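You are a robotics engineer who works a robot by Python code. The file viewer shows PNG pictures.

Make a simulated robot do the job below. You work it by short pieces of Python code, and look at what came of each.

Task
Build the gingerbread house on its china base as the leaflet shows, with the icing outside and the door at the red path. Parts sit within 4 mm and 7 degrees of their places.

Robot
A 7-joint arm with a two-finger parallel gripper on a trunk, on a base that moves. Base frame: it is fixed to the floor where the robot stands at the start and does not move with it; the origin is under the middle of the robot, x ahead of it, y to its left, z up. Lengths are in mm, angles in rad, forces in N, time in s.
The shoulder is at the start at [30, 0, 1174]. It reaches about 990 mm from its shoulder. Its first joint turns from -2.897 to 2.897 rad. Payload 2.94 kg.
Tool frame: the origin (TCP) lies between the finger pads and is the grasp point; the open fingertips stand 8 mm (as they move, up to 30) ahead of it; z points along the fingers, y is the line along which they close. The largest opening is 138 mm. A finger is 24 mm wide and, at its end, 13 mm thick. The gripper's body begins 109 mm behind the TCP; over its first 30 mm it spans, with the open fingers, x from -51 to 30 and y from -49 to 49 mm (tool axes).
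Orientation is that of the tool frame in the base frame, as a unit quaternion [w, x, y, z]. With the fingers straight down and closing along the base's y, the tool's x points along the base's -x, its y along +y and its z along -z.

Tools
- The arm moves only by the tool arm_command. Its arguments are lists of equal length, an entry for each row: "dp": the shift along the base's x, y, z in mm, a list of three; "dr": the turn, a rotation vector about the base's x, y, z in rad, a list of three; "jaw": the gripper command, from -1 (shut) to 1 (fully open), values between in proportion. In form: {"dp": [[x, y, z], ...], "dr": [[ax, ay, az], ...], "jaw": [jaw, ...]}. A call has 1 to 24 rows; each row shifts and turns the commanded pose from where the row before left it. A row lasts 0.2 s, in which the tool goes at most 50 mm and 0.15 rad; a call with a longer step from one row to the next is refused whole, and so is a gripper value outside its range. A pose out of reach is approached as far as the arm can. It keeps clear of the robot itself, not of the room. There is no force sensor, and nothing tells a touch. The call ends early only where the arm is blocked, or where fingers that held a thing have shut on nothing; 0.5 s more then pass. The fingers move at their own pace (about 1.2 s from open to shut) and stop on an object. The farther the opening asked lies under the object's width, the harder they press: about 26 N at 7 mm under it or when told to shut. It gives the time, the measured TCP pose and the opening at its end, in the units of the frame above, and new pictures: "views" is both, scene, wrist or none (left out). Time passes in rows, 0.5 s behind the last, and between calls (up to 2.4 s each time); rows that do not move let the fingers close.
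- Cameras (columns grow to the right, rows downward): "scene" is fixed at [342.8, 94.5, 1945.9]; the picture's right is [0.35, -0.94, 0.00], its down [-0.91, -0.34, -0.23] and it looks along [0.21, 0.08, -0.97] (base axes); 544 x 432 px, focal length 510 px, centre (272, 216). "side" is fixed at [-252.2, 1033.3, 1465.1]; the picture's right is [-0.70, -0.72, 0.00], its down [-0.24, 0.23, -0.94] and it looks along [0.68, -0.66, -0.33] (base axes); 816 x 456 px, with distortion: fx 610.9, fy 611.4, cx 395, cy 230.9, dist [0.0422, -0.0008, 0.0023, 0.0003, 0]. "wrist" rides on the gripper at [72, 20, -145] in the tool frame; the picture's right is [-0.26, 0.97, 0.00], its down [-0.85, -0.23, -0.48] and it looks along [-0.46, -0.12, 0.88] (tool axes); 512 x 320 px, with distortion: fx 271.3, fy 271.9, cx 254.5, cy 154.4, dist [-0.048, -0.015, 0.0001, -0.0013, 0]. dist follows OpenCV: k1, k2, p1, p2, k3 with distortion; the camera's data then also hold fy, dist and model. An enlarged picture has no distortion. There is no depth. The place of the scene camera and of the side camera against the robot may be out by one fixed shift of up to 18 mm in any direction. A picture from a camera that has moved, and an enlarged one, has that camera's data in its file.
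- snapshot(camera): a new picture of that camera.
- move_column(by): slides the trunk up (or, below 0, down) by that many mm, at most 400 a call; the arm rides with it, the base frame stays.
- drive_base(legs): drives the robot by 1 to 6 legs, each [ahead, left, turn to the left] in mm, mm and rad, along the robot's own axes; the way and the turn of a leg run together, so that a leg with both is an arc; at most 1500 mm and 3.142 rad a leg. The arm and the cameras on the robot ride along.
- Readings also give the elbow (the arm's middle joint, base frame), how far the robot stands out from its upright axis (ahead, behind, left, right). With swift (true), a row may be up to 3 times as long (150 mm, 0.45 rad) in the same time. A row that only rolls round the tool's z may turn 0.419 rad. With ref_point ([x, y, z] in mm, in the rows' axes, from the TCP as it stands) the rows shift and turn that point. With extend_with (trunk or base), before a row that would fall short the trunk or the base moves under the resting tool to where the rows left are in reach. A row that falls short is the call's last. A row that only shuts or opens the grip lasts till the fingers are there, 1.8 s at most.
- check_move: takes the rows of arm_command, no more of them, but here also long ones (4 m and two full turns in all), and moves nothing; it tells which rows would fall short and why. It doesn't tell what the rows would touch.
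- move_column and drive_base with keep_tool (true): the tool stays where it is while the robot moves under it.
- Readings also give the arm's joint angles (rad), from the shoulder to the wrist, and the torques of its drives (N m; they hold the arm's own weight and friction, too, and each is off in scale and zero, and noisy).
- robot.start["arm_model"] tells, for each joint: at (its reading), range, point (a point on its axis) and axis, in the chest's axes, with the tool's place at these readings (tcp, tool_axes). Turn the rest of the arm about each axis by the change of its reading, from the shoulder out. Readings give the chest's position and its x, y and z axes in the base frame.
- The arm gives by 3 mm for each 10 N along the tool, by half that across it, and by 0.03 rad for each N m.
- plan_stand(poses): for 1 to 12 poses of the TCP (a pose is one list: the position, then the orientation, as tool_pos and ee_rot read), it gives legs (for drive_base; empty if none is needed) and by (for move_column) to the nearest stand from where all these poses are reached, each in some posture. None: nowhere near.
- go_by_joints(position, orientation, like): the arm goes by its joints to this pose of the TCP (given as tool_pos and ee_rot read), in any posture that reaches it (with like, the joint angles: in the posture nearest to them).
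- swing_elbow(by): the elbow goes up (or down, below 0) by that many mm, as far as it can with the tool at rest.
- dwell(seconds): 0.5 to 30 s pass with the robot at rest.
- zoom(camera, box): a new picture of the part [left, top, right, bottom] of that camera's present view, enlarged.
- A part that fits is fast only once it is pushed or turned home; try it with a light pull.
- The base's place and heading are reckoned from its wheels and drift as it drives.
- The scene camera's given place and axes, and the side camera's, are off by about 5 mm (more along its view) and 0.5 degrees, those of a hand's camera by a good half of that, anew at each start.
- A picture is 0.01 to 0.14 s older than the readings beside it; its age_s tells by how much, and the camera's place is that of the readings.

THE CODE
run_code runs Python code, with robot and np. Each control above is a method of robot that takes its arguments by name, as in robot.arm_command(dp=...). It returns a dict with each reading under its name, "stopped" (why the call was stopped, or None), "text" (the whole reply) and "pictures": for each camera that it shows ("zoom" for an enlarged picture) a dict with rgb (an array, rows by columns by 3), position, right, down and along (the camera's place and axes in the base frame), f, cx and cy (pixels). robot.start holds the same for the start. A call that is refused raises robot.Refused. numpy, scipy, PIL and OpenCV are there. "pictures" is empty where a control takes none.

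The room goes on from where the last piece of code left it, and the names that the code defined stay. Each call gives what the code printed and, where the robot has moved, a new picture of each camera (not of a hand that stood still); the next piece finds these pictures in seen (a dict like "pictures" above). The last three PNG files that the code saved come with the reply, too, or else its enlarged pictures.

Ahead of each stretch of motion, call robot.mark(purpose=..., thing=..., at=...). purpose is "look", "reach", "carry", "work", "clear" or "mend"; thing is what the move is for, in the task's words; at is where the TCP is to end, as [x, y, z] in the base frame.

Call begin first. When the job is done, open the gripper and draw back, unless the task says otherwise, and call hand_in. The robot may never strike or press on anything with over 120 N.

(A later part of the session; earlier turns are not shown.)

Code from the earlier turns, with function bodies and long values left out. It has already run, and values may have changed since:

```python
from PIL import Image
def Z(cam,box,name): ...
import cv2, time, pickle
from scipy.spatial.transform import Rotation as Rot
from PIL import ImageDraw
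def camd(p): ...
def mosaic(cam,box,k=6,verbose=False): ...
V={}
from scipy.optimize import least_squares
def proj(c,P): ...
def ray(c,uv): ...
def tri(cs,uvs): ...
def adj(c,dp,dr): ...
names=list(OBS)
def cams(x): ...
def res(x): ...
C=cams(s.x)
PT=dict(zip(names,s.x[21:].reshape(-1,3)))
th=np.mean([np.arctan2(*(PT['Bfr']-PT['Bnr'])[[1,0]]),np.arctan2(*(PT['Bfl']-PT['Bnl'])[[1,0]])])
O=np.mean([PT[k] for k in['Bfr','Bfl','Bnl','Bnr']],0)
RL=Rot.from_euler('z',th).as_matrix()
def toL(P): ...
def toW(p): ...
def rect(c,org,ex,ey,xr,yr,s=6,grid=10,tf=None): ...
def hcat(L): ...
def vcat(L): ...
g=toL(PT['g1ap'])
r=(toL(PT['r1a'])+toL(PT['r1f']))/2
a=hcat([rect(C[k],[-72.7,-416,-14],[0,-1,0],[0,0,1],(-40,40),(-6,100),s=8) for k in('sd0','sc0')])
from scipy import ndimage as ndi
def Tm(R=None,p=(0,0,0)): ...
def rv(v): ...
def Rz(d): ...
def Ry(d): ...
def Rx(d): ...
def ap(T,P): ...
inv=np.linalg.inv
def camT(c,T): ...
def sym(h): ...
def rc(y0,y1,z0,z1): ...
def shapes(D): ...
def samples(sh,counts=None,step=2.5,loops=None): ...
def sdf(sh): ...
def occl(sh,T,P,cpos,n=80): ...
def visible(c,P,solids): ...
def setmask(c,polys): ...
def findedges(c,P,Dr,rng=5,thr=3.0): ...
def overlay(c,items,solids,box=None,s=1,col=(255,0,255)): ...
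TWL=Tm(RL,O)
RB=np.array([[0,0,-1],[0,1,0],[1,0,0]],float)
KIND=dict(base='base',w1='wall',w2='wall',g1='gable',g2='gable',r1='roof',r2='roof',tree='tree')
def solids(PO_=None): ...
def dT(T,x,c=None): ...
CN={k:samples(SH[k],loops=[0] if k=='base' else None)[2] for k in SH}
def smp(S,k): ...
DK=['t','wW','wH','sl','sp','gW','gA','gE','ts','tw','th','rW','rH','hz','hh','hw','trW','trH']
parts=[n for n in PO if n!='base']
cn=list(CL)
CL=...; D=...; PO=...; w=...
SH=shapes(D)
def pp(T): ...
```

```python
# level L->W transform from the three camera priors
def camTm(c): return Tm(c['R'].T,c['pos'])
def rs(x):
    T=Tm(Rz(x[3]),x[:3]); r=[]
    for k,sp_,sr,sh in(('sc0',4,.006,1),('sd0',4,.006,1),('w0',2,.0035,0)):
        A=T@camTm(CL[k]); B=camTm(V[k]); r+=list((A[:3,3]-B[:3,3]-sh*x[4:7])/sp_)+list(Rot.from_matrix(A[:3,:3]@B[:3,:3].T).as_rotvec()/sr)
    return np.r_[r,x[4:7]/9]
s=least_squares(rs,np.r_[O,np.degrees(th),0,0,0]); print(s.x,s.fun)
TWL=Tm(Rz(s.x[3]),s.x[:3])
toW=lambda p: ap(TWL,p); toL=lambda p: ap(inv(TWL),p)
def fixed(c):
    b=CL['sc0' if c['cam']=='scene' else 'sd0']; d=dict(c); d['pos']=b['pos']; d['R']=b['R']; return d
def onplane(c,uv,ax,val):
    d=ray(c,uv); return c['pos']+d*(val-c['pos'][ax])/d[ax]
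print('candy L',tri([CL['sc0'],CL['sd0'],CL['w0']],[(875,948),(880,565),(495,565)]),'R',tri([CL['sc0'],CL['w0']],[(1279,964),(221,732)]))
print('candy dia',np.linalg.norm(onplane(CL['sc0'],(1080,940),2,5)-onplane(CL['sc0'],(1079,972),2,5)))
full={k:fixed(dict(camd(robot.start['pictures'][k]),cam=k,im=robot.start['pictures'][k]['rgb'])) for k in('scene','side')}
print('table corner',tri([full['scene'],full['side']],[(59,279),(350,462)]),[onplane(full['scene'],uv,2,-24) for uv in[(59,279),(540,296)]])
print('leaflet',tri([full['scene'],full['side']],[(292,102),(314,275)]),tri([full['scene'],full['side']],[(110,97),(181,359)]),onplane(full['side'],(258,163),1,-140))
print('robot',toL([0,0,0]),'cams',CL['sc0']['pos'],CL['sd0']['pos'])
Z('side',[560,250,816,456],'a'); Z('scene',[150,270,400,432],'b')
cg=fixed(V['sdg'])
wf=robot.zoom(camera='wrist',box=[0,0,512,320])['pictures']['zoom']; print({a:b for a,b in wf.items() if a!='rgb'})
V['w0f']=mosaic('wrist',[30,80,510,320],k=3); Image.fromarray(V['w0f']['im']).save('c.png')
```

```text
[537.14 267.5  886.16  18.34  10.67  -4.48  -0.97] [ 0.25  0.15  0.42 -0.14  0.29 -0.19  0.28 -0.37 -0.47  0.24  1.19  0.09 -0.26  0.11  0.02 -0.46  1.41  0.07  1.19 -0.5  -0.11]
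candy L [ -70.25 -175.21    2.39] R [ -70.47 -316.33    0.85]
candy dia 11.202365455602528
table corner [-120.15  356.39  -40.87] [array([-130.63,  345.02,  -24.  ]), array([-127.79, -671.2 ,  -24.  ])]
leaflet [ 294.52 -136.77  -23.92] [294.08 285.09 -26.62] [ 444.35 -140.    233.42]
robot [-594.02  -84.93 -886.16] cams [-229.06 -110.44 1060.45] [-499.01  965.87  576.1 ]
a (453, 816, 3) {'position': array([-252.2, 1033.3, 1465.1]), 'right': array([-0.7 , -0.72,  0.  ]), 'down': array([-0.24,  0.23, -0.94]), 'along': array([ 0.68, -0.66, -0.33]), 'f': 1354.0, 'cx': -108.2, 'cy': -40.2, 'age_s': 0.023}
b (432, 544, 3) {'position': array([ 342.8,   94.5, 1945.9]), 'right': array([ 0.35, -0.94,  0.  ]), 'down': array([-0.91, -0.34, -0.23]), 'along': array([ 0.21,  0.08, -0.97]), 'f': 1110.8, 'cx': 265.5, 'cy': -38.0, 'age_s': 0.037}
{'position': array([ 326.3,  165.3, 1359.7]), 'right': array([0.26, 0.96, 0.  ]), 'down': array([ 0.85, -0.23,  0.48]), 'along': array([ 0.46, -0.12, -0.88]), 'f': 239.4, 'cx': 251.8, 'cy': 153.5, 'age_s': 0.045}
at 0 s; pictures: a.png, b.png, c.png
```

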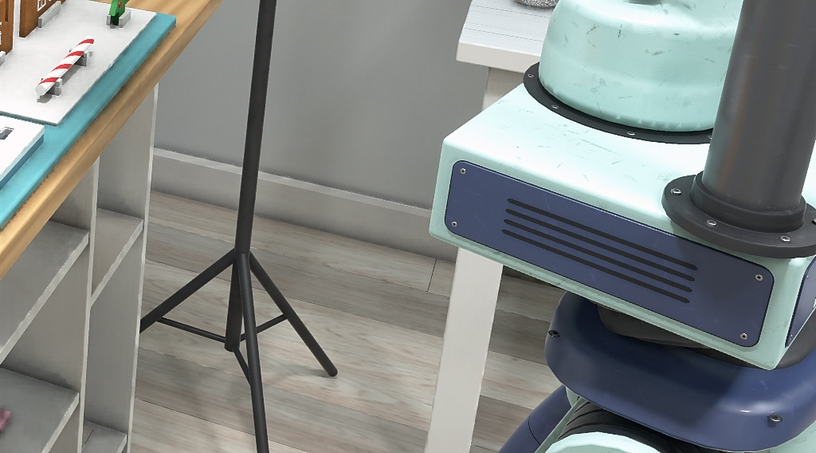

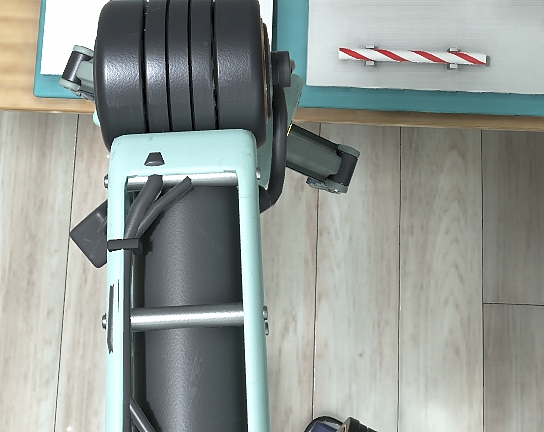

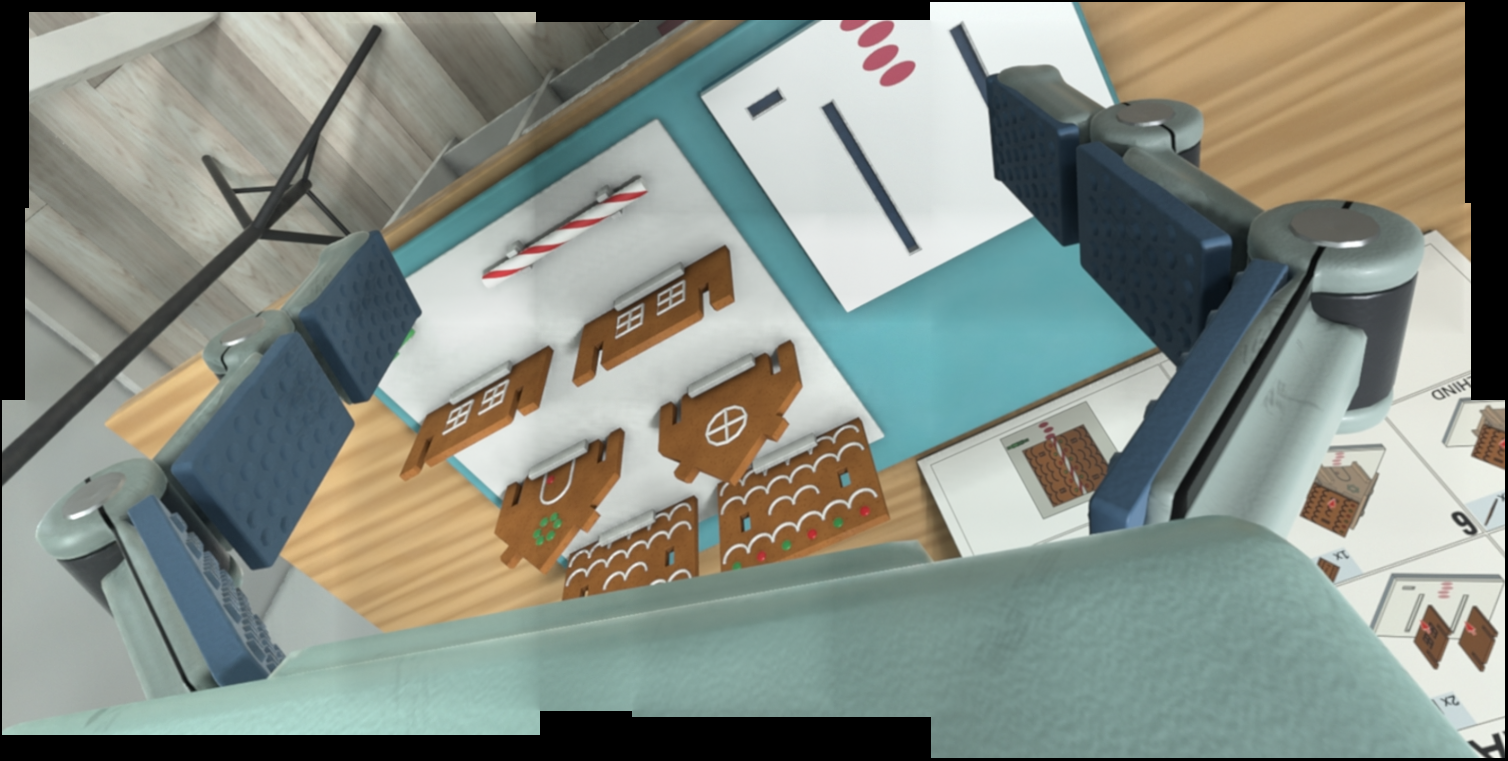

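```python
print('wheel',[toW(onplane(full['scene'],uv,2,z-886)) for uv in[(293,430),(302,425),(320,430)] for z in(100,200)])
Z('scene',[250,360,340,432],'a')
def poseW(r): q=r['ee_rot']; return Tm(Rot.from_quat([q[1],q[2],q[3],q[0]]).as_matrix(),r['tool_pos'])
def quat(T): q=Rot.from_matrix(T[:3,:3]).as_quat(); return [float(q[3]),float(q[0]),float(q[1]),float(q[2])]
T0=poseW(robot.start); TL0=inv(TWL)@T0
cw=dict(V['w0f']); cw['pos']=CL['w0']['pos']; cw['R']=CL['w0']['R']
for n,a,b in[('-y tip +x',(537,763),(378,231)),('-y tip -x',(470,751),(421,314)),('-y root -x',(480,646),(364,402)),('-y mid end -x',(483,624),(353,424)),('-y mid root -x',(491,518),(266,568)),('+y pin2',(235,718),(1145,113)),('+y pin1',(239,574),(1335,228)),('-y pin2',(571,637),(240,335)),('-y pin1',(585,506),(97,494))]:
    P=tri([cg,cw],[a,b]); print(n,ap(inv(TL0),P),proj(cg,P)-a,proj(cw,P)-b)
AM=robot.start['arm_model']; q0=np.array(AM['at']); QR=np.array(AM['range'])
def fk(q,allp=False):
    T=np.eye(4); ps=[]
    for i in range(7):
        p=np.array(AM['point'][i]); a=np.array(AM['axis'][i]); a=a/np.linalg.norm(a); ps.append(ap(T,p)); R=rv(a*(q[i]-q0[i])); T=T@Tm(R,p-R@p)
    T=T@Tm(np.array(AM['tool_axes']).T,AM['tcp'])
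    return (T,ps) if allp else T
def ik(Tc,qi):
    def r(q):
        T=fk(q); return np.r_[T[:3,3]-Tc[:3,3],300*Rot.from_matrix(T[:3,:3]@Tc[:3,:3].T).as_rotvec(),0.5*(q-qi)]
    s=least_squares(r,np.clip(qi,QR[:,0]+1e-3,QR[:,1]-1e-3),bounds=(QR[:,0],QR[:,1])); return s.x,np.linalg.norm(s.fun[:6])
TIP=29.
def grasp(tip,beta=90,side=1,xs=1):
    # tool pose in the part frame; beta = angle of the fingers below the part's width axis, coming from side (+y/-y); tool y = xs*part x
    b=np.radians(beta); z=np.array([0,-side*np.cos(b),-np.sin(b)]); y=np.array([xs,0,0.]); x=np.cross(y,z)
    return Tm(np.stack([x,y,z],1),np.array(tip)-TIP*z)
def roofpose(sg,apex=112.8,uc=15.,vc=0.):
    R=Rz(-90*sg)@Ry(45); tab=np.array([uc,vc+sg*D['ts']*np.sqrt(.5),apex-D['ts']*np.sqrt(.5)])
    return Tm(R,tab-R@np.array([3.5,0,D['hz']]))
GOAL=dict(w1=Tm(Rz(90),(15,-45,-8)),w2=Tm(Rz(-90),(15,45,-8)),g1=Tm(Rz(180),(60,0,0)),g2=Tm(Rz(0),(-30,0,0)),r2=roofpose(1),r1=roofpose(-1),tree=Tm(Rz(0),(-73,-78,-8)))
G=dict(w1=grasp((0,0,48),xs=1),w2=grasp((0,0,48),xs=-1),g1=grasp((0,0,86),xs=1),g2=grasp((0,0,88),xs=-1),r2=grasp((0,0,78),xs=-1),r1=grasp((0,62,55),55,1,-1),tree=grasp((0,0,56),xs=-1))
for n in G: print(n,'pick x',(PO[n]@G[n])[:3,0],'place',(GOAL[n]@G[n])[:3,3],'x',(GOAL[n]@G[n])[:3,0],'y',(GOAL[n]@G[n])[:3,1],'z',(GOAL[n]@G[n])[:3,2])
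poses=[TWL@X[n]@G[n] for n in ['w1','g1','g2','r2','r1','tree'] for X in(PO,GOAL)]
print(robot.plan_stand(poses=[[*map(float,T[:3,3]),*quat(T)] for T in poses])['text'])
for ch in [(150,0),(170,-30)]:
    print(ch)
    for n in G:
        for X in(PO,GOAL):
            T=Tm(p=(-ch[0],-ch[1],-1173.2))@TWL@X[n]@G[n]; q,e=ik(T,np.array([0,.4,0,1.4,0,1.3,0])); print(n,q,round(e,1),'wristdist',np.linalg.norm(ap(T,[0,0,-272])-[30,0,0]).round())
```

```text
wheel [array([ 86.28, -85.9 , 100.16]), array([100.81, -76.34, 200.16]), array([ 111.88, -109.06,  100.16]), array([125.02, -98.25, 200.16]), array([ 118.29, -171.46,  100.16]), array([ 131.08, -157.27,  200.16])]
a (432, 544, 3) {'position': array([ 342.8,   94.5, 1945.9]), 'right': array([ 0.35, -0.94,  0.  ]), 'down': array([-0.91, -0.34, -0.23]), 'along': array([ 0.21,  0.08, -0.97]), 'f': 3062.9, 'cx': 134.0, 'cy': -864.0, 'age_s': 0.037}
-y tip +x [ 10.61 -75.03  10.44] [-2.45 -0.15] [-2.8 -1.9]
-y tip -x [-14.   -75.1   10.76] [-0.96 -0.19] [-0.98 -0.78]
-y root -x [-13.39 -76.13 -22.62] [0.26 0.06] [0.31 0.25]
-y mid end -x [-12.81 -75.53 -29.79] [-0.63 -0.15] [-0.78 -0.63]
-y mid root -x [-13.75 -77.42 -62.42] [0.16 0.05] [0.23 0.2 ]
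+y pin2 [ 12.01  78.28 -27.11] [-0.15 -0.11] [-0.23 -0.24]
+y pin1 [ 11.72  79.23 -67.55] [0.25 0.29] [0.72 0.71]
-y pin2 [ 11.4  -87.97 -27.47] [-0.78  0.02] [-1.2  -0.61]
-y pin1 [ 13.05 -86.43 -68.29] [-2.15  0.16] [-4.8  -1.73]
w1 pick x [-0.  1.  0.] place [ 15. -45.  69.] x [-1.  0. -0.] y [0. 1. 0.] z [ 0. -0. -1.]
w2 pick x [ 0. -1.  0.] place [15. 45. 69.] x [-1. -0.  0.] y [-0.  1.  0.] z [-0. -0. -1.]
g1 pick x [-0.  1. -0.] place [ 60.  -0. 115.] x [-0. -1. -0.] y [-1.  0.  0.] z [ 0.  0. -1.]
g2 pick x [ 0. -1.  0.] place [-30.   0. 117.] x [ 0. -1.  0.] y [-1.  0.  0.] z [ 0. -0. -1.]
r2 pick x [ 0. -1.  0.] place [ 15.    -1.47 119.22] x [-1. -0.  0.] y [-0.    0.71  0.71] z [-0.    0.71 -0.71]
r1 pick x [ 0.   -0.82  0.57] place [-63.63 -18.5   99.25] x [0.82 0.41 0.41] y [-0.   -0.71  0.71] z [ 0.57 -0.58 -0.58]
tree pick x [ 0. -1. -0.] place [-73. -78.  77.] x [ 0. -1.  0.] y [-1.  0.  0.] z [ 0. -0. -1.]
legs: [[225.0, 0.0, 0.0]]
by: 0.0
(150, 0)
w1 [-0.4   0.5  -0.31  1.99  0.24  0.68  1.18] 0.0 wristdist 444.0
w1 [-0.43  0.49  0.12  1.96 -0.09  0.69  0.29] 0.0 wristdist 452.0
w2 [ 0.55  0.65  0.47  1.78 -0.39  0.81 -1.78] 0.0 wristdist 501.0
w2 [-0.62  0.55  0.13  1.86 -0.1   0.74  0.48] 0.0 wristdist 479.0
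g1 [-0.37  0.64 -0.28  1.59  0.21  0.93  1.27] 0.0 wristdist 546.0
g1 [-0.23  0.58  0.5   1.73 -0.34  0.92 -1.02] 0.0 wristdist 513.0
g2 [ 0.36  0.78  0.41  1.37 -0.32  1.06 -1.8 ] 0.0 wristdist 594.0
g2 [-0.2   0.38  0.55  2.04 -0.27  0.79 -0.98] 0.0 wristdist 430.0
r2 [ 0.15  1.09  0.28  0.77 -0.25  1.31 -1.84] 0.0 wristdist 684.0
r2 [ 0.18  0.58  0.47  2.    0.74  0.85 -0.66] 0.0 wristdist 442.0
r1 [-0.53  1.06  0.05  1.03 -0.67  1.29 -1.06] 0.0 wristdist 652.0
r1 [-1.13  0.53  0.15  2.32  1.88 -1.1   1.77] 0.0 wristdist 348.0
tree [ 0.72  0.52  0.47  1.97 -0.35  0.73 -1.94] 0.0 wristdist 451.0
tree [-0.01  0.33  0.54  2.27 -0.3   0.61 -1.11] 0.0 wristdist 361.0
(170, -30)
w1 [-0.47  0.47 -0.31  2.04  0.23  0.66  1.26] 0.0 wristdist 429.0
w1 [-0.51  0.49  0.13  1.96 -0.1   0.69  0.38] 0.0 wristdist 452.0
w2 [ 0.52  0.6   0.48  1.87 -0.39  0.76 -1.72] 0.0 wristdist 476.0
w2 [-0.69  0.56  0.13  1.84 -0.1   0.75  0.56] 0.0 wristdist 485.0
g1 [-0.43  0.61 -0.28  1.65  0.2   0.91  1.33] 0.0 wristdist 532.0
g1 [-0.3   0.58  0.51  1.72 -0.34  0.93 -0.95] 0.0 wristdist 515.0
g2 [ 0.34  0.73  0.42  1.48 -0.33  1.01 -1.73] 0.0 wristdist 571.0
g2 [-0.27  0.39  0.56  2.02 -0.29  0.8  -0.89] 0.0 wristdist 434.0
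r2 [ 0.15  1.    0.32  0.95 -0.29  1.23 -1.76] 0.0 wristdist 663.0
r2 [ 0.14  0.57  0.51  2.04  0.78  0.78 -0.64] 0.0 wristdist 430.0
r1 [-0.58  1.06  0.06  1.03 -0.66  1.32 -1.02] 0.0 wristdist 652.0
r1 [-1.19  0.56  0.17  2.24  1.96 -1.15  1.74] 0.0 wristdist 371.0
tree [ 0.68  0.46  0.47  2.07 -0.33  0.69 -1.89] 0.0 wristdist 423.0
tree [-0.1   0.33  0.56  2.28 -0.31  0.61 -1.  ] 0.0 wristdist 360.0
at 0 s; pictures: scene, wrist, side, a.png
```

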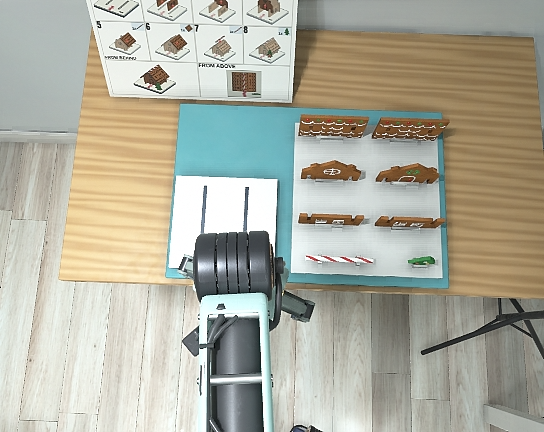

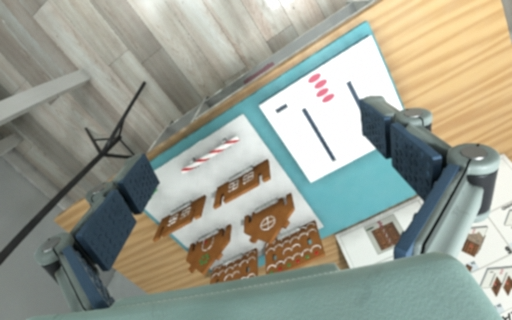

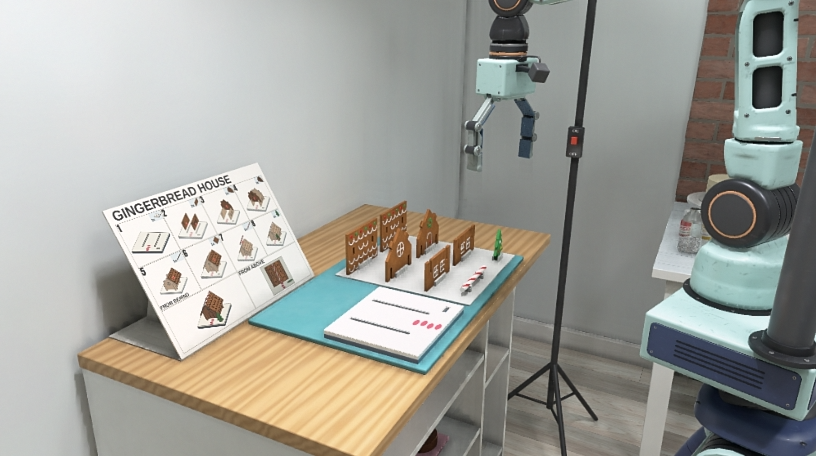

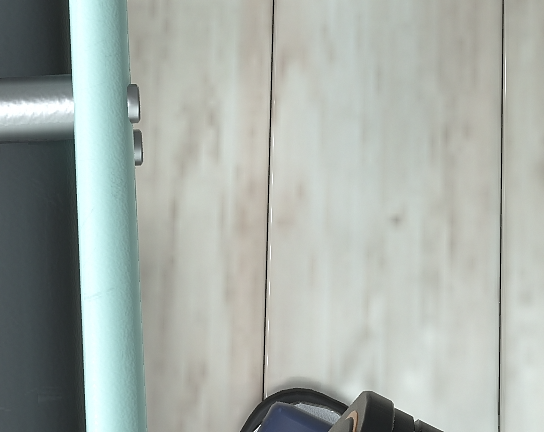

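```python
def rel(A,B): return (B[:3,3]-A[:3,3]).tolist(),Rot.from_matrix(B[:3,:3]@A[:3,:3].T).as_rotvec().tolist()
def chk(Ts,cur):
    dp=[];dr=[]
    for T in Ts:
        a,b=rel(cur,T); dp.append(a); dr.append(b); cur=T
    return robot.check_move(dp=dp,dr=dr,jaw=[0]*len(dp))['text']
up=lambda T,h: Tm(p=(0,0,h))@T
for ch in[(150,0),(160,-30)]:
    S_=Tm(p=(-ch[0],-ch[1],0))@TWL
    for n in['r2','r1']:
        A=S_@PO[n]@G[n]; B=S_@GOAL[n]@G[n]
        print(ch,n,chk([up(A,50),A,up(A,60),up(B,40),B],T0))
```

```text
(150, 0) r2 every row is in reach
(150, 0) r1 every row is in reach
(160, -30) r2 every row is in reach
(160, -30) r1 every row is in reach
at 0 s; pictures: scene, wrist, side
```

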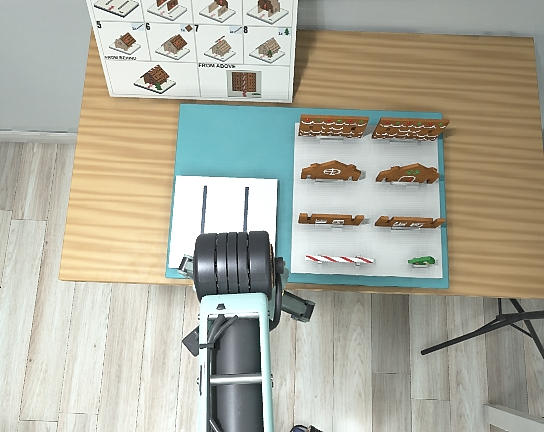

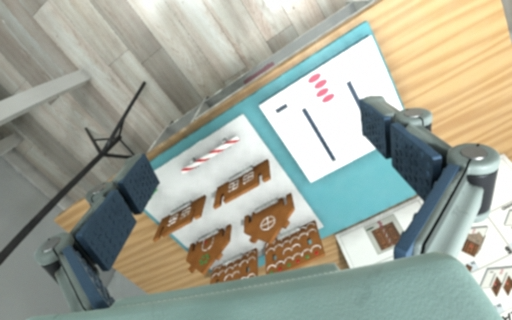

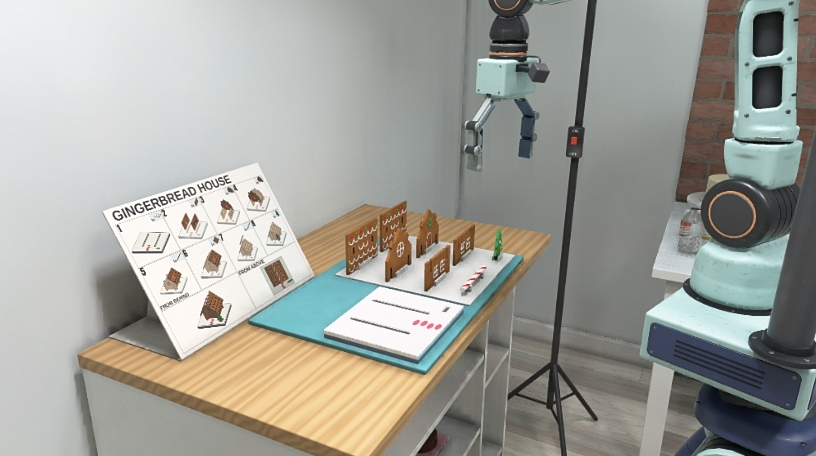

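```python
robot.mark(purpose='reach',thing='first side wall',at=[552,118,1214])
r=robot.drive_base(legs=[[155,-30,0]]); print(r['text'])
print({a:b for a,b in r['pictures']['scene'].items() if a!='rgb'})
```

```text
t: 1.7
tool_pos: [549.8, 119.0, 1214.2]
ee_rot: [0.0, -0.001, 1.0, 0.0]
opening: 138.1
joint angles: [0.223, 0.045, 0.627, 1.763, -0.028, 1.342, 0.41]
joint torques: [0.56, -6.79, -0.23, -11.84, -0.06, 0.09, 0.04]
elbow: [231.5, -20.3, 1534.9]
trunk travel left (down, up): [-394.0, 60.0]
robot x, y, heading: [149.6, -25.9, 0.004]
stands out: [449.0, 283.0, 283.0, 283.0]
chest position: [154.2, -30.2, 1173.8]
chest axes: [[1.0, 0.0021, -0.0002], [-0.0021, 1.0, 0.0], [0.0002, 0.0, 1.0]]
{'position': array([ 342.8,   94.5, 1945.9]), 'right': array([ 0.35, -0.94,  0.  ]), 'down': array([-0.91, -0.34, -0.23]), 'along': array([ 0.21,  0.08, -0.97]), 'f': 510.5, 'cx': 272.0, 'cy': 216.0, 'age_s': 0.035}
at 2 s; pictures: scene, wrist, side
```

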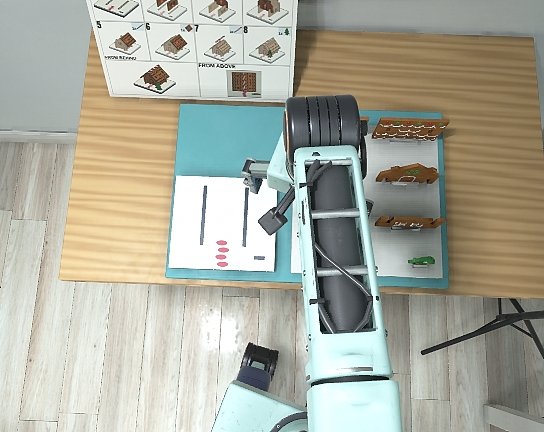

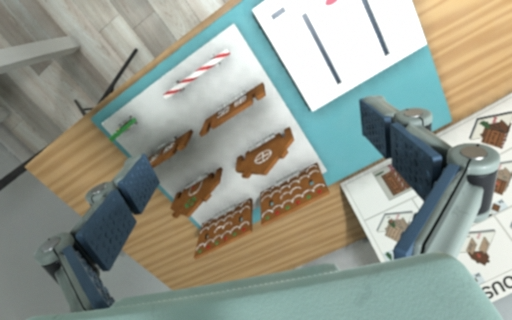

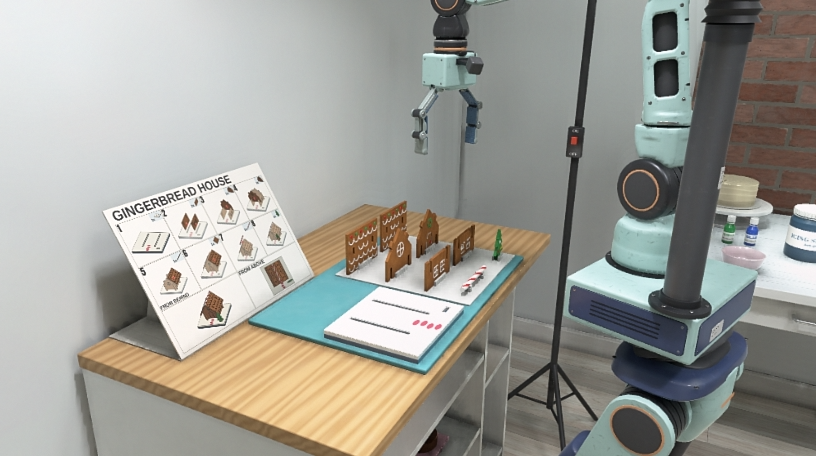

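```python
HE0=inv(T0)@camTm(V['w0'])
HE=Tm(p=(1.5,4.3,-2.5))@HE0
def gripper(op):
    h=op/2; tip=30-(74.8-np.sqrt(74.8**2-(h+14-30)**2)); L=[]
    for s_ in(1,-1):
        L.append(dict(x=(-15,15),loops=[[(s_*y,z) for y,z in[(h-1,tip+2),(h+16,tip+2),(h+25,tip-35),(h+25,tip-78),(44,-112),(16,-112),(h-1,tip-75)]]]))
    L.append(dict(x=(-53,33),loops=[rc(-52,52,-175,-104)]))
    return L
def fit(views,fo=(),fc=(),use=None,rngs=(10,6,4,2.5),extra=(),P_=None,prior=None,verbose=True,step=2.0):
    # views: dict of cameras in L; fo: free objects; fc: free cameras
    P_=dict(P_ or PO); use=use or list(P_); prior=prior or {}; Pi=dict(P_)
    SP={k:samples(SH[k],step=step,loops=[0] if k=='base' else None)[:2] for k in set(KIND[n] for n in use)}
    for rng in rngs:
        M=[]; so=solids(P_)+list(extra)
        for k,c in views.items():
            for n in use:
                if n not in fo and k not in fc: continue
                P,Dr=SP[KIND[n]]; Pw=ap(P_[n],P); idx=np.where(visible(c,Pw,so)&((Pw[:,2]>-1)|(n=='base')|(abs(P[:,1])>36)))[0]
                if len(idx)==0: continue
                ok,uv,nn,w=findedges(c,Pw[idx],Dr[idx]@P_[n][:3,:3].T,rng)
                if ok.any(): M.append((k,n,P[idx[ok]],uv[ok],nn[ok],w[ok]))
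        def un(x):
            Cs=dict(views); Ps=dict(P_); o=0
            for k in fc: Cs[k]=adj(views[k],x[o:o+3],x[o+3:o+6]/300); o+=6
            for n in fo: Ps[n]=dT(P_[n],np.r_[x[o:o+3],x[o+3:o+6]/100]); o+=6
            return Cs,Ps
        def rs(x):
            Cs,Ps=un(x); pr=[]
            for n in fo:
                sp_,sr=prior.get(n,(20,.3)); pr+=[(Ps[n][:3,3]-Pi[n][:3,3])/sp_*.3,Rot.from_matrix(Ps[n][:3,:3]@Pi[n][:3,:3].T).as_rotvec()/sr*.3]
            return np.concatenate([((proj(Cs[k],ap(Ps[n],P))-uv)*nn).sum(1)*w for k,n,P,uv,nn,w in M]+pr+[x*0.002])
        s=least_squares(rs,np.zeros(6*(len(fc)+len(fo))),loss='cauchy',f_scale=rng/4,max_nfev=25)
        Cs,P_=un(s.x)
        for k in fc: views[k].update(pos=Cs[k]['pos'],R=Cs[k]['R'])
    if verbose:
        o=0; t=[]
        for k,n,P,*_ in M: t.append('%s/%s %d %.2f'%(k,n,len(P),np.median(abs(s.fun[o:o+len(P)])))); o+=len(P)
        print('  fit:',' | '.join(t))
    return P_
def wview(r,box=[0,0,512,320],k=3):
    c=mosaic('wrist',box,k=k); c['given']=camTm(c); c['TW']=poseW(r); c['op']=r['opening']; c['q']=np.array(r['joint angles'])
    T=inv(TWL)@c['TW']@HE; c['pos']=T[:3,3]; c['R']=T[:3,:3].T
    return c
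def gsol(c): T=camTm(c)@inv(HE); return [(g,T) for g in gripper(c['op'])]
c=wview(r); print(pp(HE0),pp(inv(c['TW'])@c['given']))
print(pp(camTm(c)))
fit({'w':c},fc=['w'],extra=gsol(c),rngs=(20,12,6,4,2.5)); print(pp(camTm(c)))
LOG=[c]
overlay(c,solids()+gsol(c),solids()+gsol(c)).save('a.png')
print(pp(TWL),pp(c['TW']@HE@inv(camTm(c))),pp(T0@HE@inv(camTm(CL['w0']))))
```

```text
[  71.    17.3 -146.1] [-19.93 -25.98 102.8 ] [  70.86   18.24 -144.5 ] [-19.84 -26.06 102.75]
[ -96.81 -101.75  476.64] [135.59  72.92  18.52]
  fit: w/base 273 0.14 | w/w1 315 0.12 | w/w2 159 0.19 | w/g1 356 0.16 | w/g2 327 0.15 | w/r1 363 0.16 | w/r2 144 0.25 | w/tree 128 0.34
[ -95.82 -106.49  473.4 ] [135.73  73.03  18.15]
[537.14 267.5  886.16] [ 0.    0.   18.34] [537.06 272.61 889.95] [ 0.06 -0.31 18.36] [538.53 272.29 889.83] [ 0.05 -0.3  18.32]
at 2 s; pictures: a.png
```

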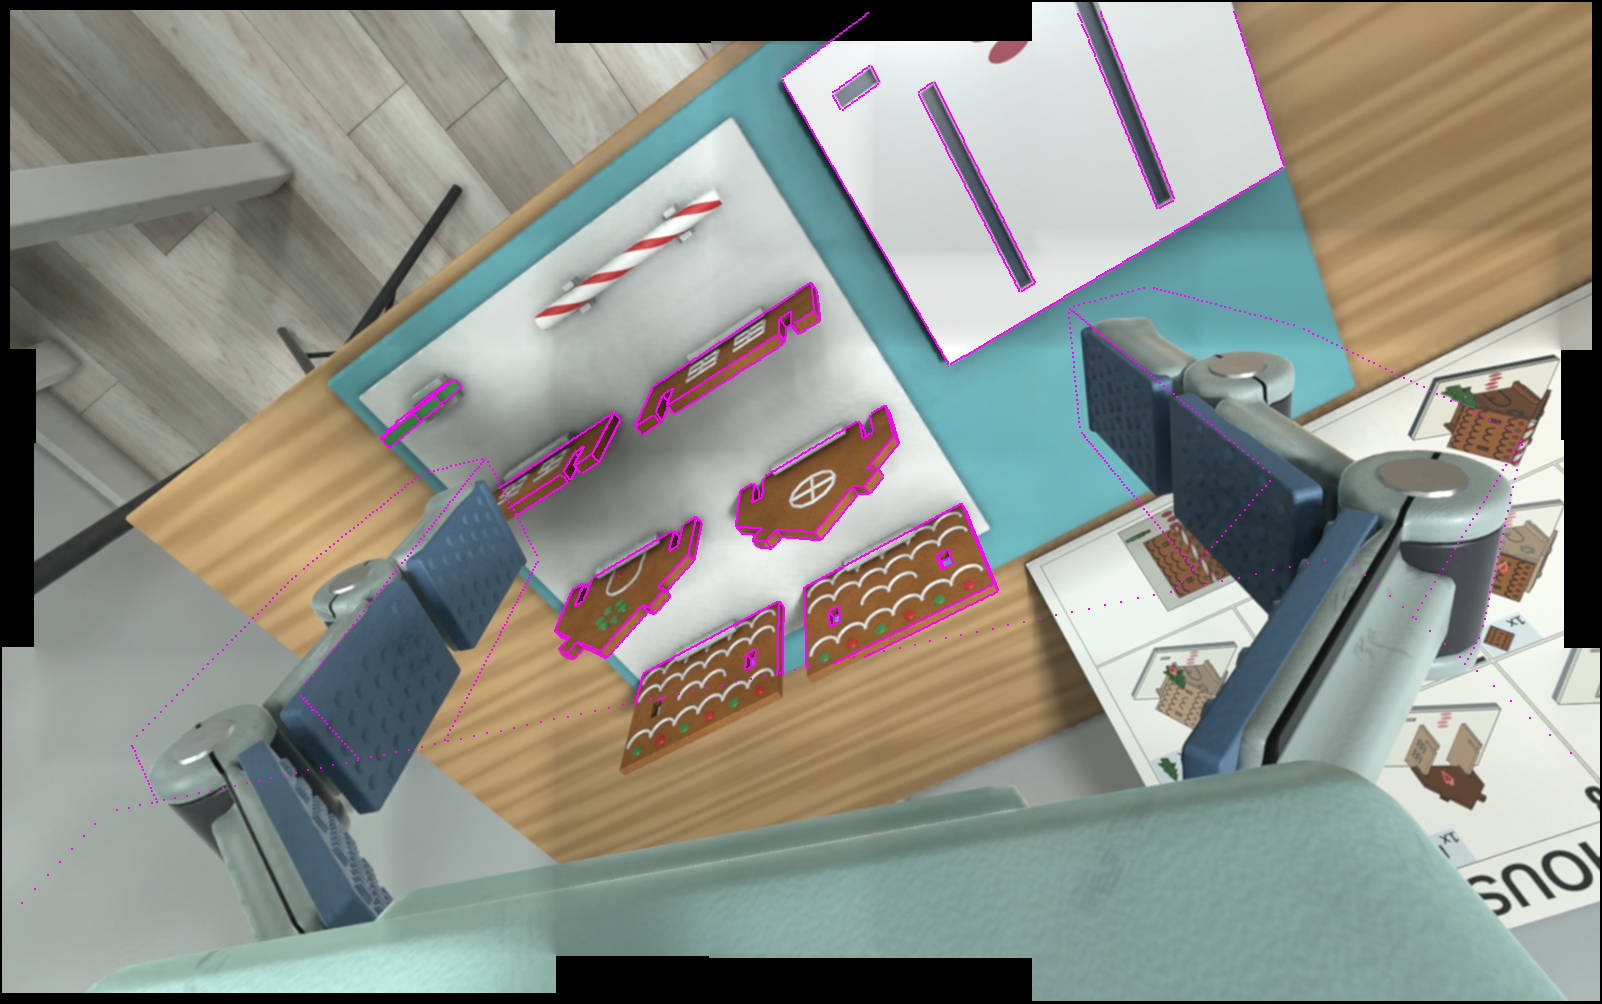

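```python
def gripper(op):
    h=op/2; tip=30-(74.8-np.sqrt(74.8**2-(h+14-30)**2)); L=[]
    for s_ in(1,-1):
        L.append(dict(x=(-15,15),loops=[[(s_*y,z) for y,z in[(h-1,tip+2),(h+16,tip+2),(h+25,tip-35),(h+25,tip-78),(44,-112),(16,-112),(h-1,tip-75)]]]))
    L.append(dict(x=(-53,32),loops=[rc(-52,52,-175,-115)]))
    return L
# correct the hand-eye tilt (table is level), keeping the finger pins where they were seen
A=c['TW']@HE@inv(camTm(c)); yaw=np.degrees(np.arctan2(A[1,0],A[0,0]))
Rn=c['TW'][:3,:3].T@Rz(yaw)@camTm(c)[:3,:3]; pc=ap(inv(HE),[0,0,-28]); HE=Tm(Rn,np.array([0,0,-28])-Rn@pc)
CMD=Tm(Rz(0.12)@T0[:3,:3],np.array([550.6,118.8,1214.3]))
CMD[:3,:3]=poseW(r)[:3,:3]
TWL=CMD@HE@inv(camTm(c)); print(pp(HE),pp(TWL))
JAW=138.
def lerp(A,B,t):
    return Tm(rv(Rot.from_matrix(B[:3,:3]@A[:3,:3].T).as_rotvec()*t)@A[:3,:3],A[:3,3]+(B[:3,3]-A[:3,3])*t)
def dist(A,B): return np.linalg.norm(B[:3,3]-A[:3,3]),Rot.from_matrix(B[:3,:3]@A[:3,:3].T).magnitude()
def plan(wps,start=None,j0=None,acc=0.4):
    # wps: (pose in L, opening, speed mm/row, blend mm); returns world poses and openings, one per row
    Ts=[CMD if start is None else start]+[TWL@w[0] for w in wps]; Js=[JAW if j0 is None else j0]+[w[1] for w in wps]
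    n=len(wps); Ln=[max(dist(Ts[i],Ts[i+1])[0],1e-6) for i in range(n)]; dense=[(Ts[0],Js[0],wps[0][2])]
    bl=[0]+[w[3] if len(w)>3 else 0 for w in wps[:-1]]+[0]
    for i in range(n):
        a=min(bl[i]/Ln[i],.5); b=1-min(bl[i+1]/Ln[i],.5)
        for t in np.linspace(a,b,40)[1:]: dense.append((lerp(Ts[i],Ts[i+1],t),Js[i]+(Js[i+1]-Js[i])*t,wps[i][2]))
        if i<n-1 and bl[i+1]>0:
            a2=min(bl[i+1]/Ln[i+1],.5); A=lerp(Ts[i],Ts[i+1],b); B=lerp(Ts[i+1],Ts[i+2],a2); ja=dense[-1][1]; jb=Js[i+1]+(Js[i+2]-Js[i+1])*a2
            for t in np.linspace(0,1,20)[1:]: dense.append((lerp(lerp(A,Ts[i+1],t),lerp(Ts[i+1],B,t),t),ja+(jb-ja)*t,wps[i][2]*(1-t)+wps[i+1][2]*t))
    ds=np.array([dist(dense[i][0],dense[i+1][0]) for i in range(len(dense)-1)]); sg=np.maximum(np.maximum(ds[:,0]/47,ds[:,1]/0.143),1e-9)
    vm=np.minimum(1,np.array([d[2] for d in dense[1:]])*sg/np.maximum(ds[:,0],1e-12)); v=np.r_[0,np.minimum(vm[:-1],vm[1:]),0]
    for i in range(1,len(v)): v[i]=min(v[i],np.sqrt(v[i-1]**2+2*acc*sg[i-1]))
    for i in range(len(v)-2,-1,-1): v[i]=min(v[i],np.sqrt(v[i+1]**2+2*acc*sg[i]))
    tt=np.r_[0,np.cumsum(sg*2/(v[1:]+v[:-1]))]; N=max(1,int(np.ceil(tt[-1]))); out=[]
    for t in np.linspace(0,tt[-1],N+1)[1:]:
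        i=min(np.searchsorted(tt,t)-1,len(sg)-1); f=(t-tt[i])/(tt[i+1]-tt[i]); out.append((lerp(dense[i][0],dense[i+1][0],f),dense[i][1]+(dense[i+1][1]-dense[i][1])*f))
    return out
def send(rows):
    global CMD,JAW,r
    k=int(np.ceil(len(rows)/24)); 
    for ch in [rows[i:i+24] for i in range(0,len(rows),24)]:
        dp=[];dr=[];jw=[];cur=CMD
        for T,j in ch:
            a,b=rel(cur,T); dp.append(a); dr.append(b); jw.append(float(np.clip(j/69-1,-1,1))); cur=T
        r=robot.arm_command(dp=dp,dr=dr,jaw=jw); CMD=cur; JAW=ch[-1][1]
        if r['stopped']: print('STOPPED',r['text']); raise RuntimeError('stopped')
    e=rel(CMD,poseW(r)); print('rows',len(rows),'t',r['t'],'err',np.array(e[0]),np.degrees(e[1]),'open',r['opening'],'q',r['joint angles'],'tq',r['joint torques'],'chest',r['chest position'])
    return r
def go(wps,**k): return send(plan(wps,**k))
def grip(w): return send([(CMD,w)])
def mark(p,thing,TL): robot.mark(purpose=p,thing=thing,at=[round(float(x),1) for x in (TWL@TL)[:3,3]])
def cmdL(): return inv(TWL)@CMD
pk=PO['w1']@G['w1']
mark('reach','first side wall',pk)
go([(up(pk,85),32,47,35),(up(pk,38),30,25)])
c=wview(r); c['CMD']=CMD
fit({'w':c},fc=['w'],extra=gsol(c),rngs=(25,15,8,4,2.5)); LOG.append(c)
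print('tool seen',pp(inv(cmdL())@camTm(c)@inv(HE)))
overlay(c,solids()+gsol(c),solids()+gsol(c)).save('a.png')
sd=fixed(mosaic('side',[370,150,506,300])); overlay(sd,solids()+gsol(c),solids()+gsol(c)).save('b.png')
```

```text
[  71.89   21.83 -148.92] [-19.59 -25.88 102.8 ] [536.08 271.74 889.82] [ 0.   -0.   18.36]
rows 13 t 4.9 err [ 0.6   0.99 -0.25] [0.07 0.07 0.02] open 30.0 q [0.079, 0.429, 0.351, 1.96, -0.204, 0.789, 1.641] tq [1.1, -11.71, 1.86, -8.98, -0.01, 0.09, 0.02] chest [154.7, -30.3, 1173.8]
  fit: w/base 34 0.13 | w/w1 308 0.15 | w/w2 49 0.05 | w/g1 311 0.25 | w/g2 154 0.22 | w/r1 108 0.15 | w/r2 214 0.29 | w/tree 57 0.88
tool seen [ 1.44  1.94 -0.07] [ 0.08 -0.14  0.05]
at 5 s; pictures: scene, wrist, side, a.png, b.png
```

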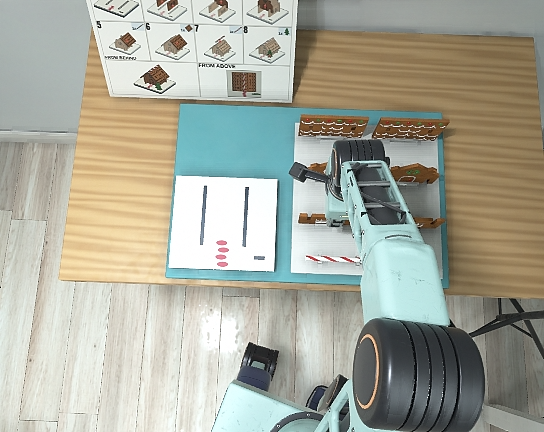

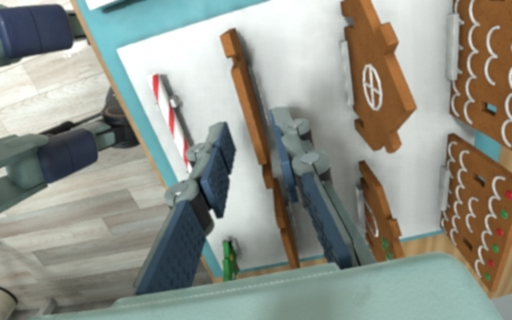

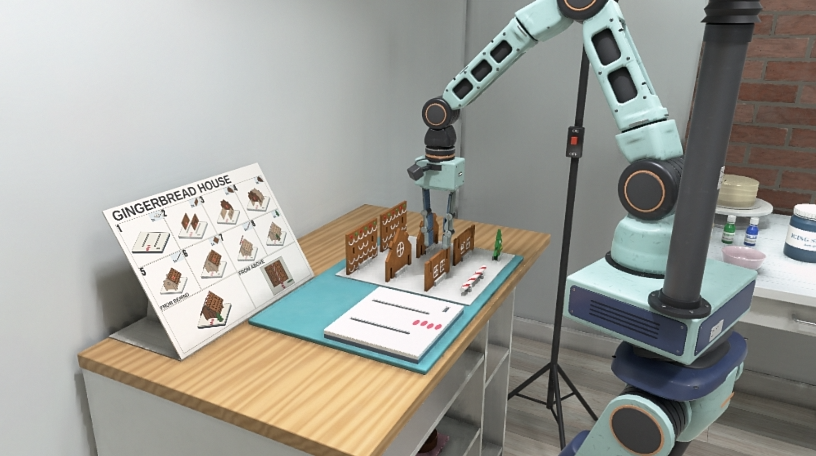

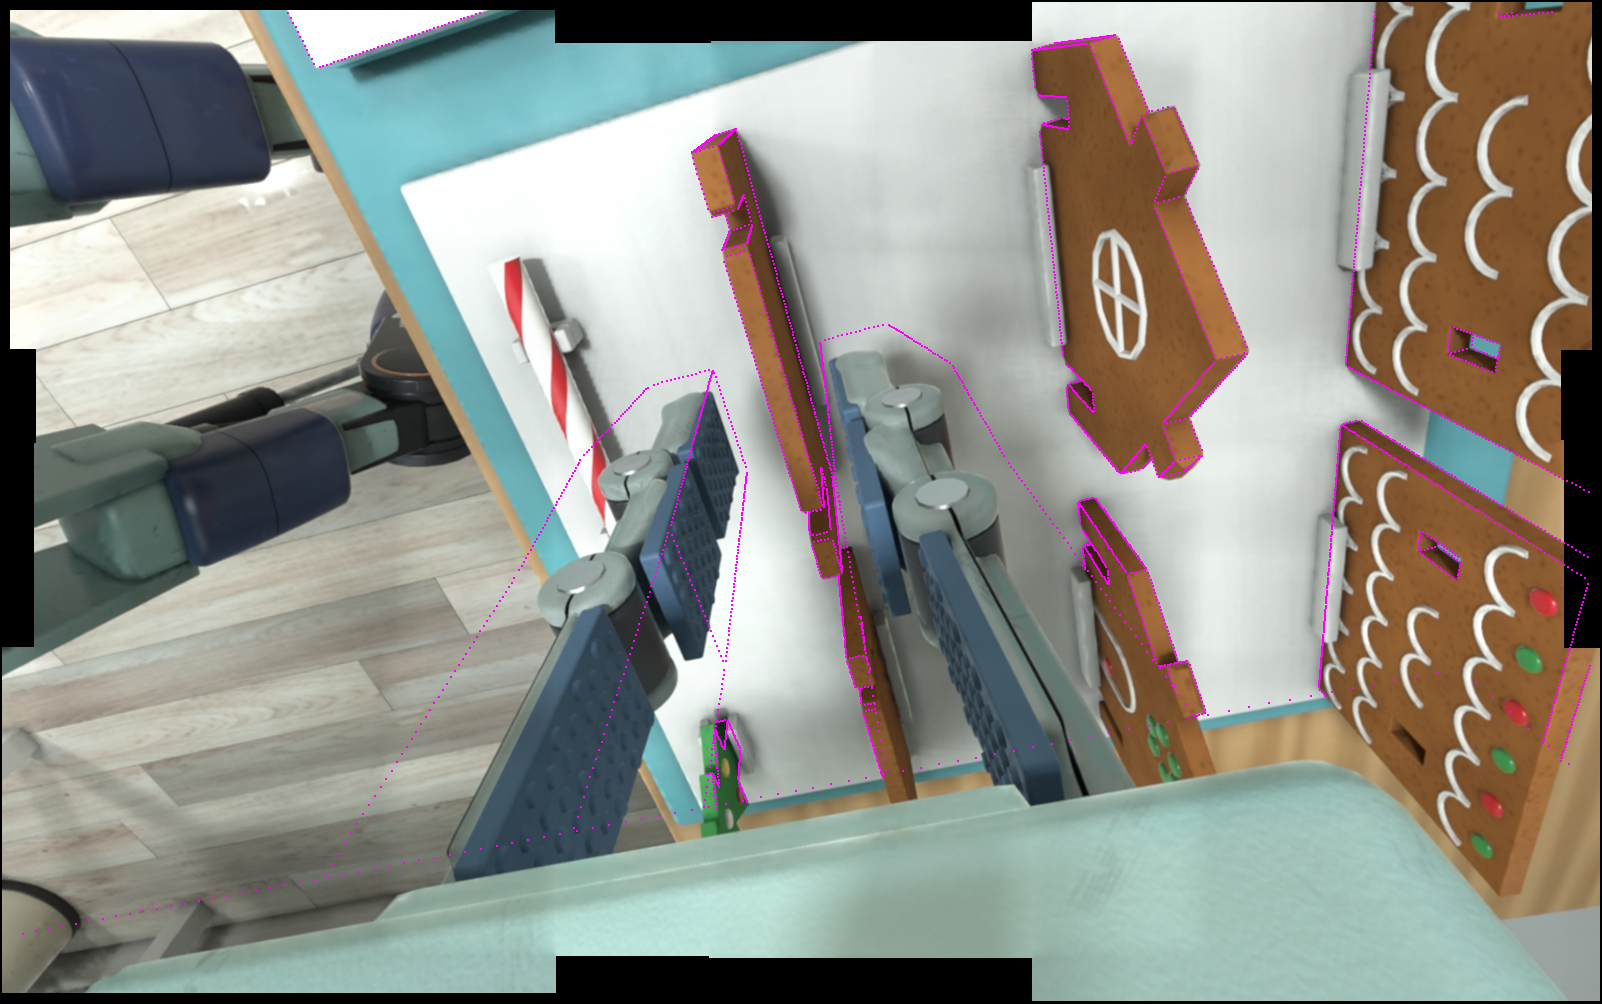

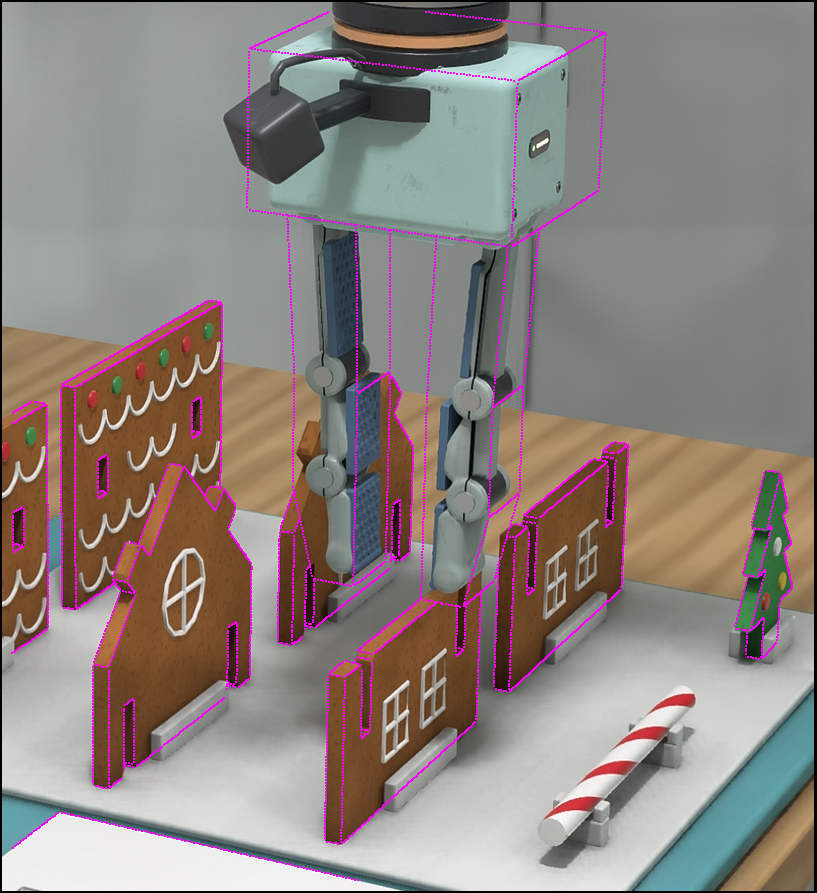

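```python
TT=camTm(c)@inv(HE)
def crop(c,uv,h=30,s=6):
    I=Image.fromarray(c['im']).crop((uv[0]-h,uv[1]-h,uv[0]+h,uv[1]+h)).resize((2*h*s,2*h*s),Image.BICUBIC); d=ImageDraw.Draw(I); d.line([(h*s,0),(h*s,2*h*s)],fill=(255,0,0)); d.line([(0,h*s),(2*h*s,h*s)],fill=(255,0,0)); return I
def disc(c,P,Rt,rad):
    a=np.linspace(0,2*np.pi,48,endpoint=False); ring=np.stack([0*a,np.cos(a),np.sin(a)],1)@Rt.T; tg=np.stack([0*a,-np.sin(a),np.cos(a)],1)@Rt.T
    return ring,findedges(c,P+rad*ring,tg,3,1.0)
pins={}
for n,a,b in[('+2',(324,479),(902,398)),('+1',(323,377),(942,492)),('-2',(464,502),(632,464)),('-1',(469,400),(580,573)),('+t',(355,573),(829,360)),('-t',(430,585),(710,391))]:
    P=tri([sd,c],[a,b]); pins[n]=(a,b); print(n,ap(inv(TT),P),P,proj(sd,P)-a,proj(c,P)-b)
vcat([hcat([crop(sd,pins[n][0],20,7) for n in pins]),hcat([crop(c,pins[n][1],35,4) for n in pins])]).save('a.png')
```

```text
+2 [11.69 28.68 -7.76] [  40.72 -209.92  109.98] [-0.26  0.04] [-0.36  0.33]
+1 [ 12.17  29.63 -48.29] [  41.74 -209.33  150.5 ] [-0.24  0.05] [-0.43  0.41]
-2 [ 12.33 -28.86  -8.65] [ -16.82 -209.24  110.96] [-0.1   0.05] [-0.12  0.16]
-1 [ 12.89 -29.7  -48.75] [ -17.59 -208.59  151.07] [-0.24  0.19] [-0.38  0.6 ]
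+t [11.07 15.14 28.04] [  27.13 -210.61   74.2 ] [ 0.14 -0.03] [ 0.15 -0.15]
-t [ 11.19 -15.67  27.25] [  -3.69 -210.48   75.05] [-0.26  0.09] [-0.27  0.31]
at 5 s; pictures: a.png
```

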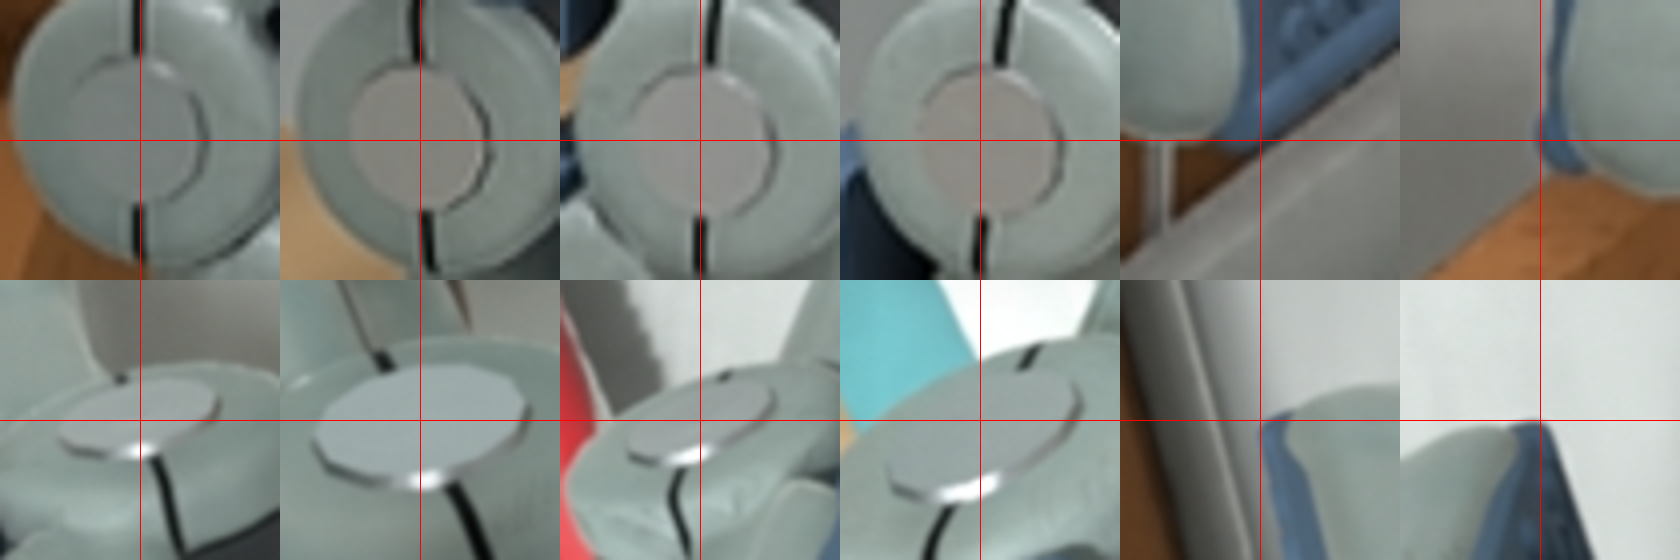

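```python
def relock(c,rot=False):
    global TWL
    TT=camTm(c)@inv(HE)
    if rot: TWL=CMD@inv(TT)
    else:
        p=np.array([0,0,28.]); TWL=Tm(TWL[:3,:3],ap(CMD,p)-TWL[:3,:3]@ap(TT,p))
    print('TWL',pp(TWL))
relock(c)
go([(pk,24,18)])
grip(0)
c=wview(r); c['CMD']=CMD
sd=fixed(mosaic('side',[370,225,506,300]))
P2=fit({'w':c,'sd':sd},fo=['w1'],fc=['w'],extra=gsol(c),rngs=(12,8,4,2.5)); LOG.append(c)
TT=camTm(c)@inv(HE)
print('tool seen',pp(inv(cmdL())@TT)); print('w1',pp(P2['w1'])); print('in hand',pp(G['w1']@inv(TT)@P2['w1']))
overlay(c,solids(P2),solids(P2)+gsol(c)).save('a.png'); overlay(sd,solids(P2),solids(P2)+gsol(c)).save('b.png')
```

```text
TWL [534.7  269.83 889.75] [ 0.   -0.   18.36]
rows 4 t 6.1 err [ 1.68 -1.71 -2.07] [-0.02  0.14  0.02] open 24.7 q [0.082, 0.506, 0.347, 1.988, -0.262, 0.691, 1.681] tq [0.71, -12.08, 1.19, -8.01, -0.04, -0.14, 0.07] chest [154.7, -30.3, 1174.3]
rows 1 t 6.8 err [ 1.68 -1.71 -2.17] [-0.02  0.14  0.02] open 6.8 q [0.082, 0.506, 0.347, 1.988, -0.262, 0.691, 1.681] tq [0.93, -11.92, 1.58, -8.62, -0.05, -0.03, 0.08] chest [154.7, -30.3, 1174.3]
  fit: w/base 18 0.06 | w/w1 170 0.13 | w/g1 304 0.28 | w/g2 99 0.20 | w/r1 40 0.09 | w/r2 86 0.29 | sd/w1 182 0.13
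tool seen [-1.67 -0.49  1.92] [ 0.09 -0.09 -0.01]
w1 [  10.11 -223.04  -12.86] [ 0.03 -0.81  0.02]
in hand [0.66 1.79 1.85] [ 0.12 -0.93 -0.  ]
at 7 s; pictures: scene, wrist, side, a.png, b.png
```

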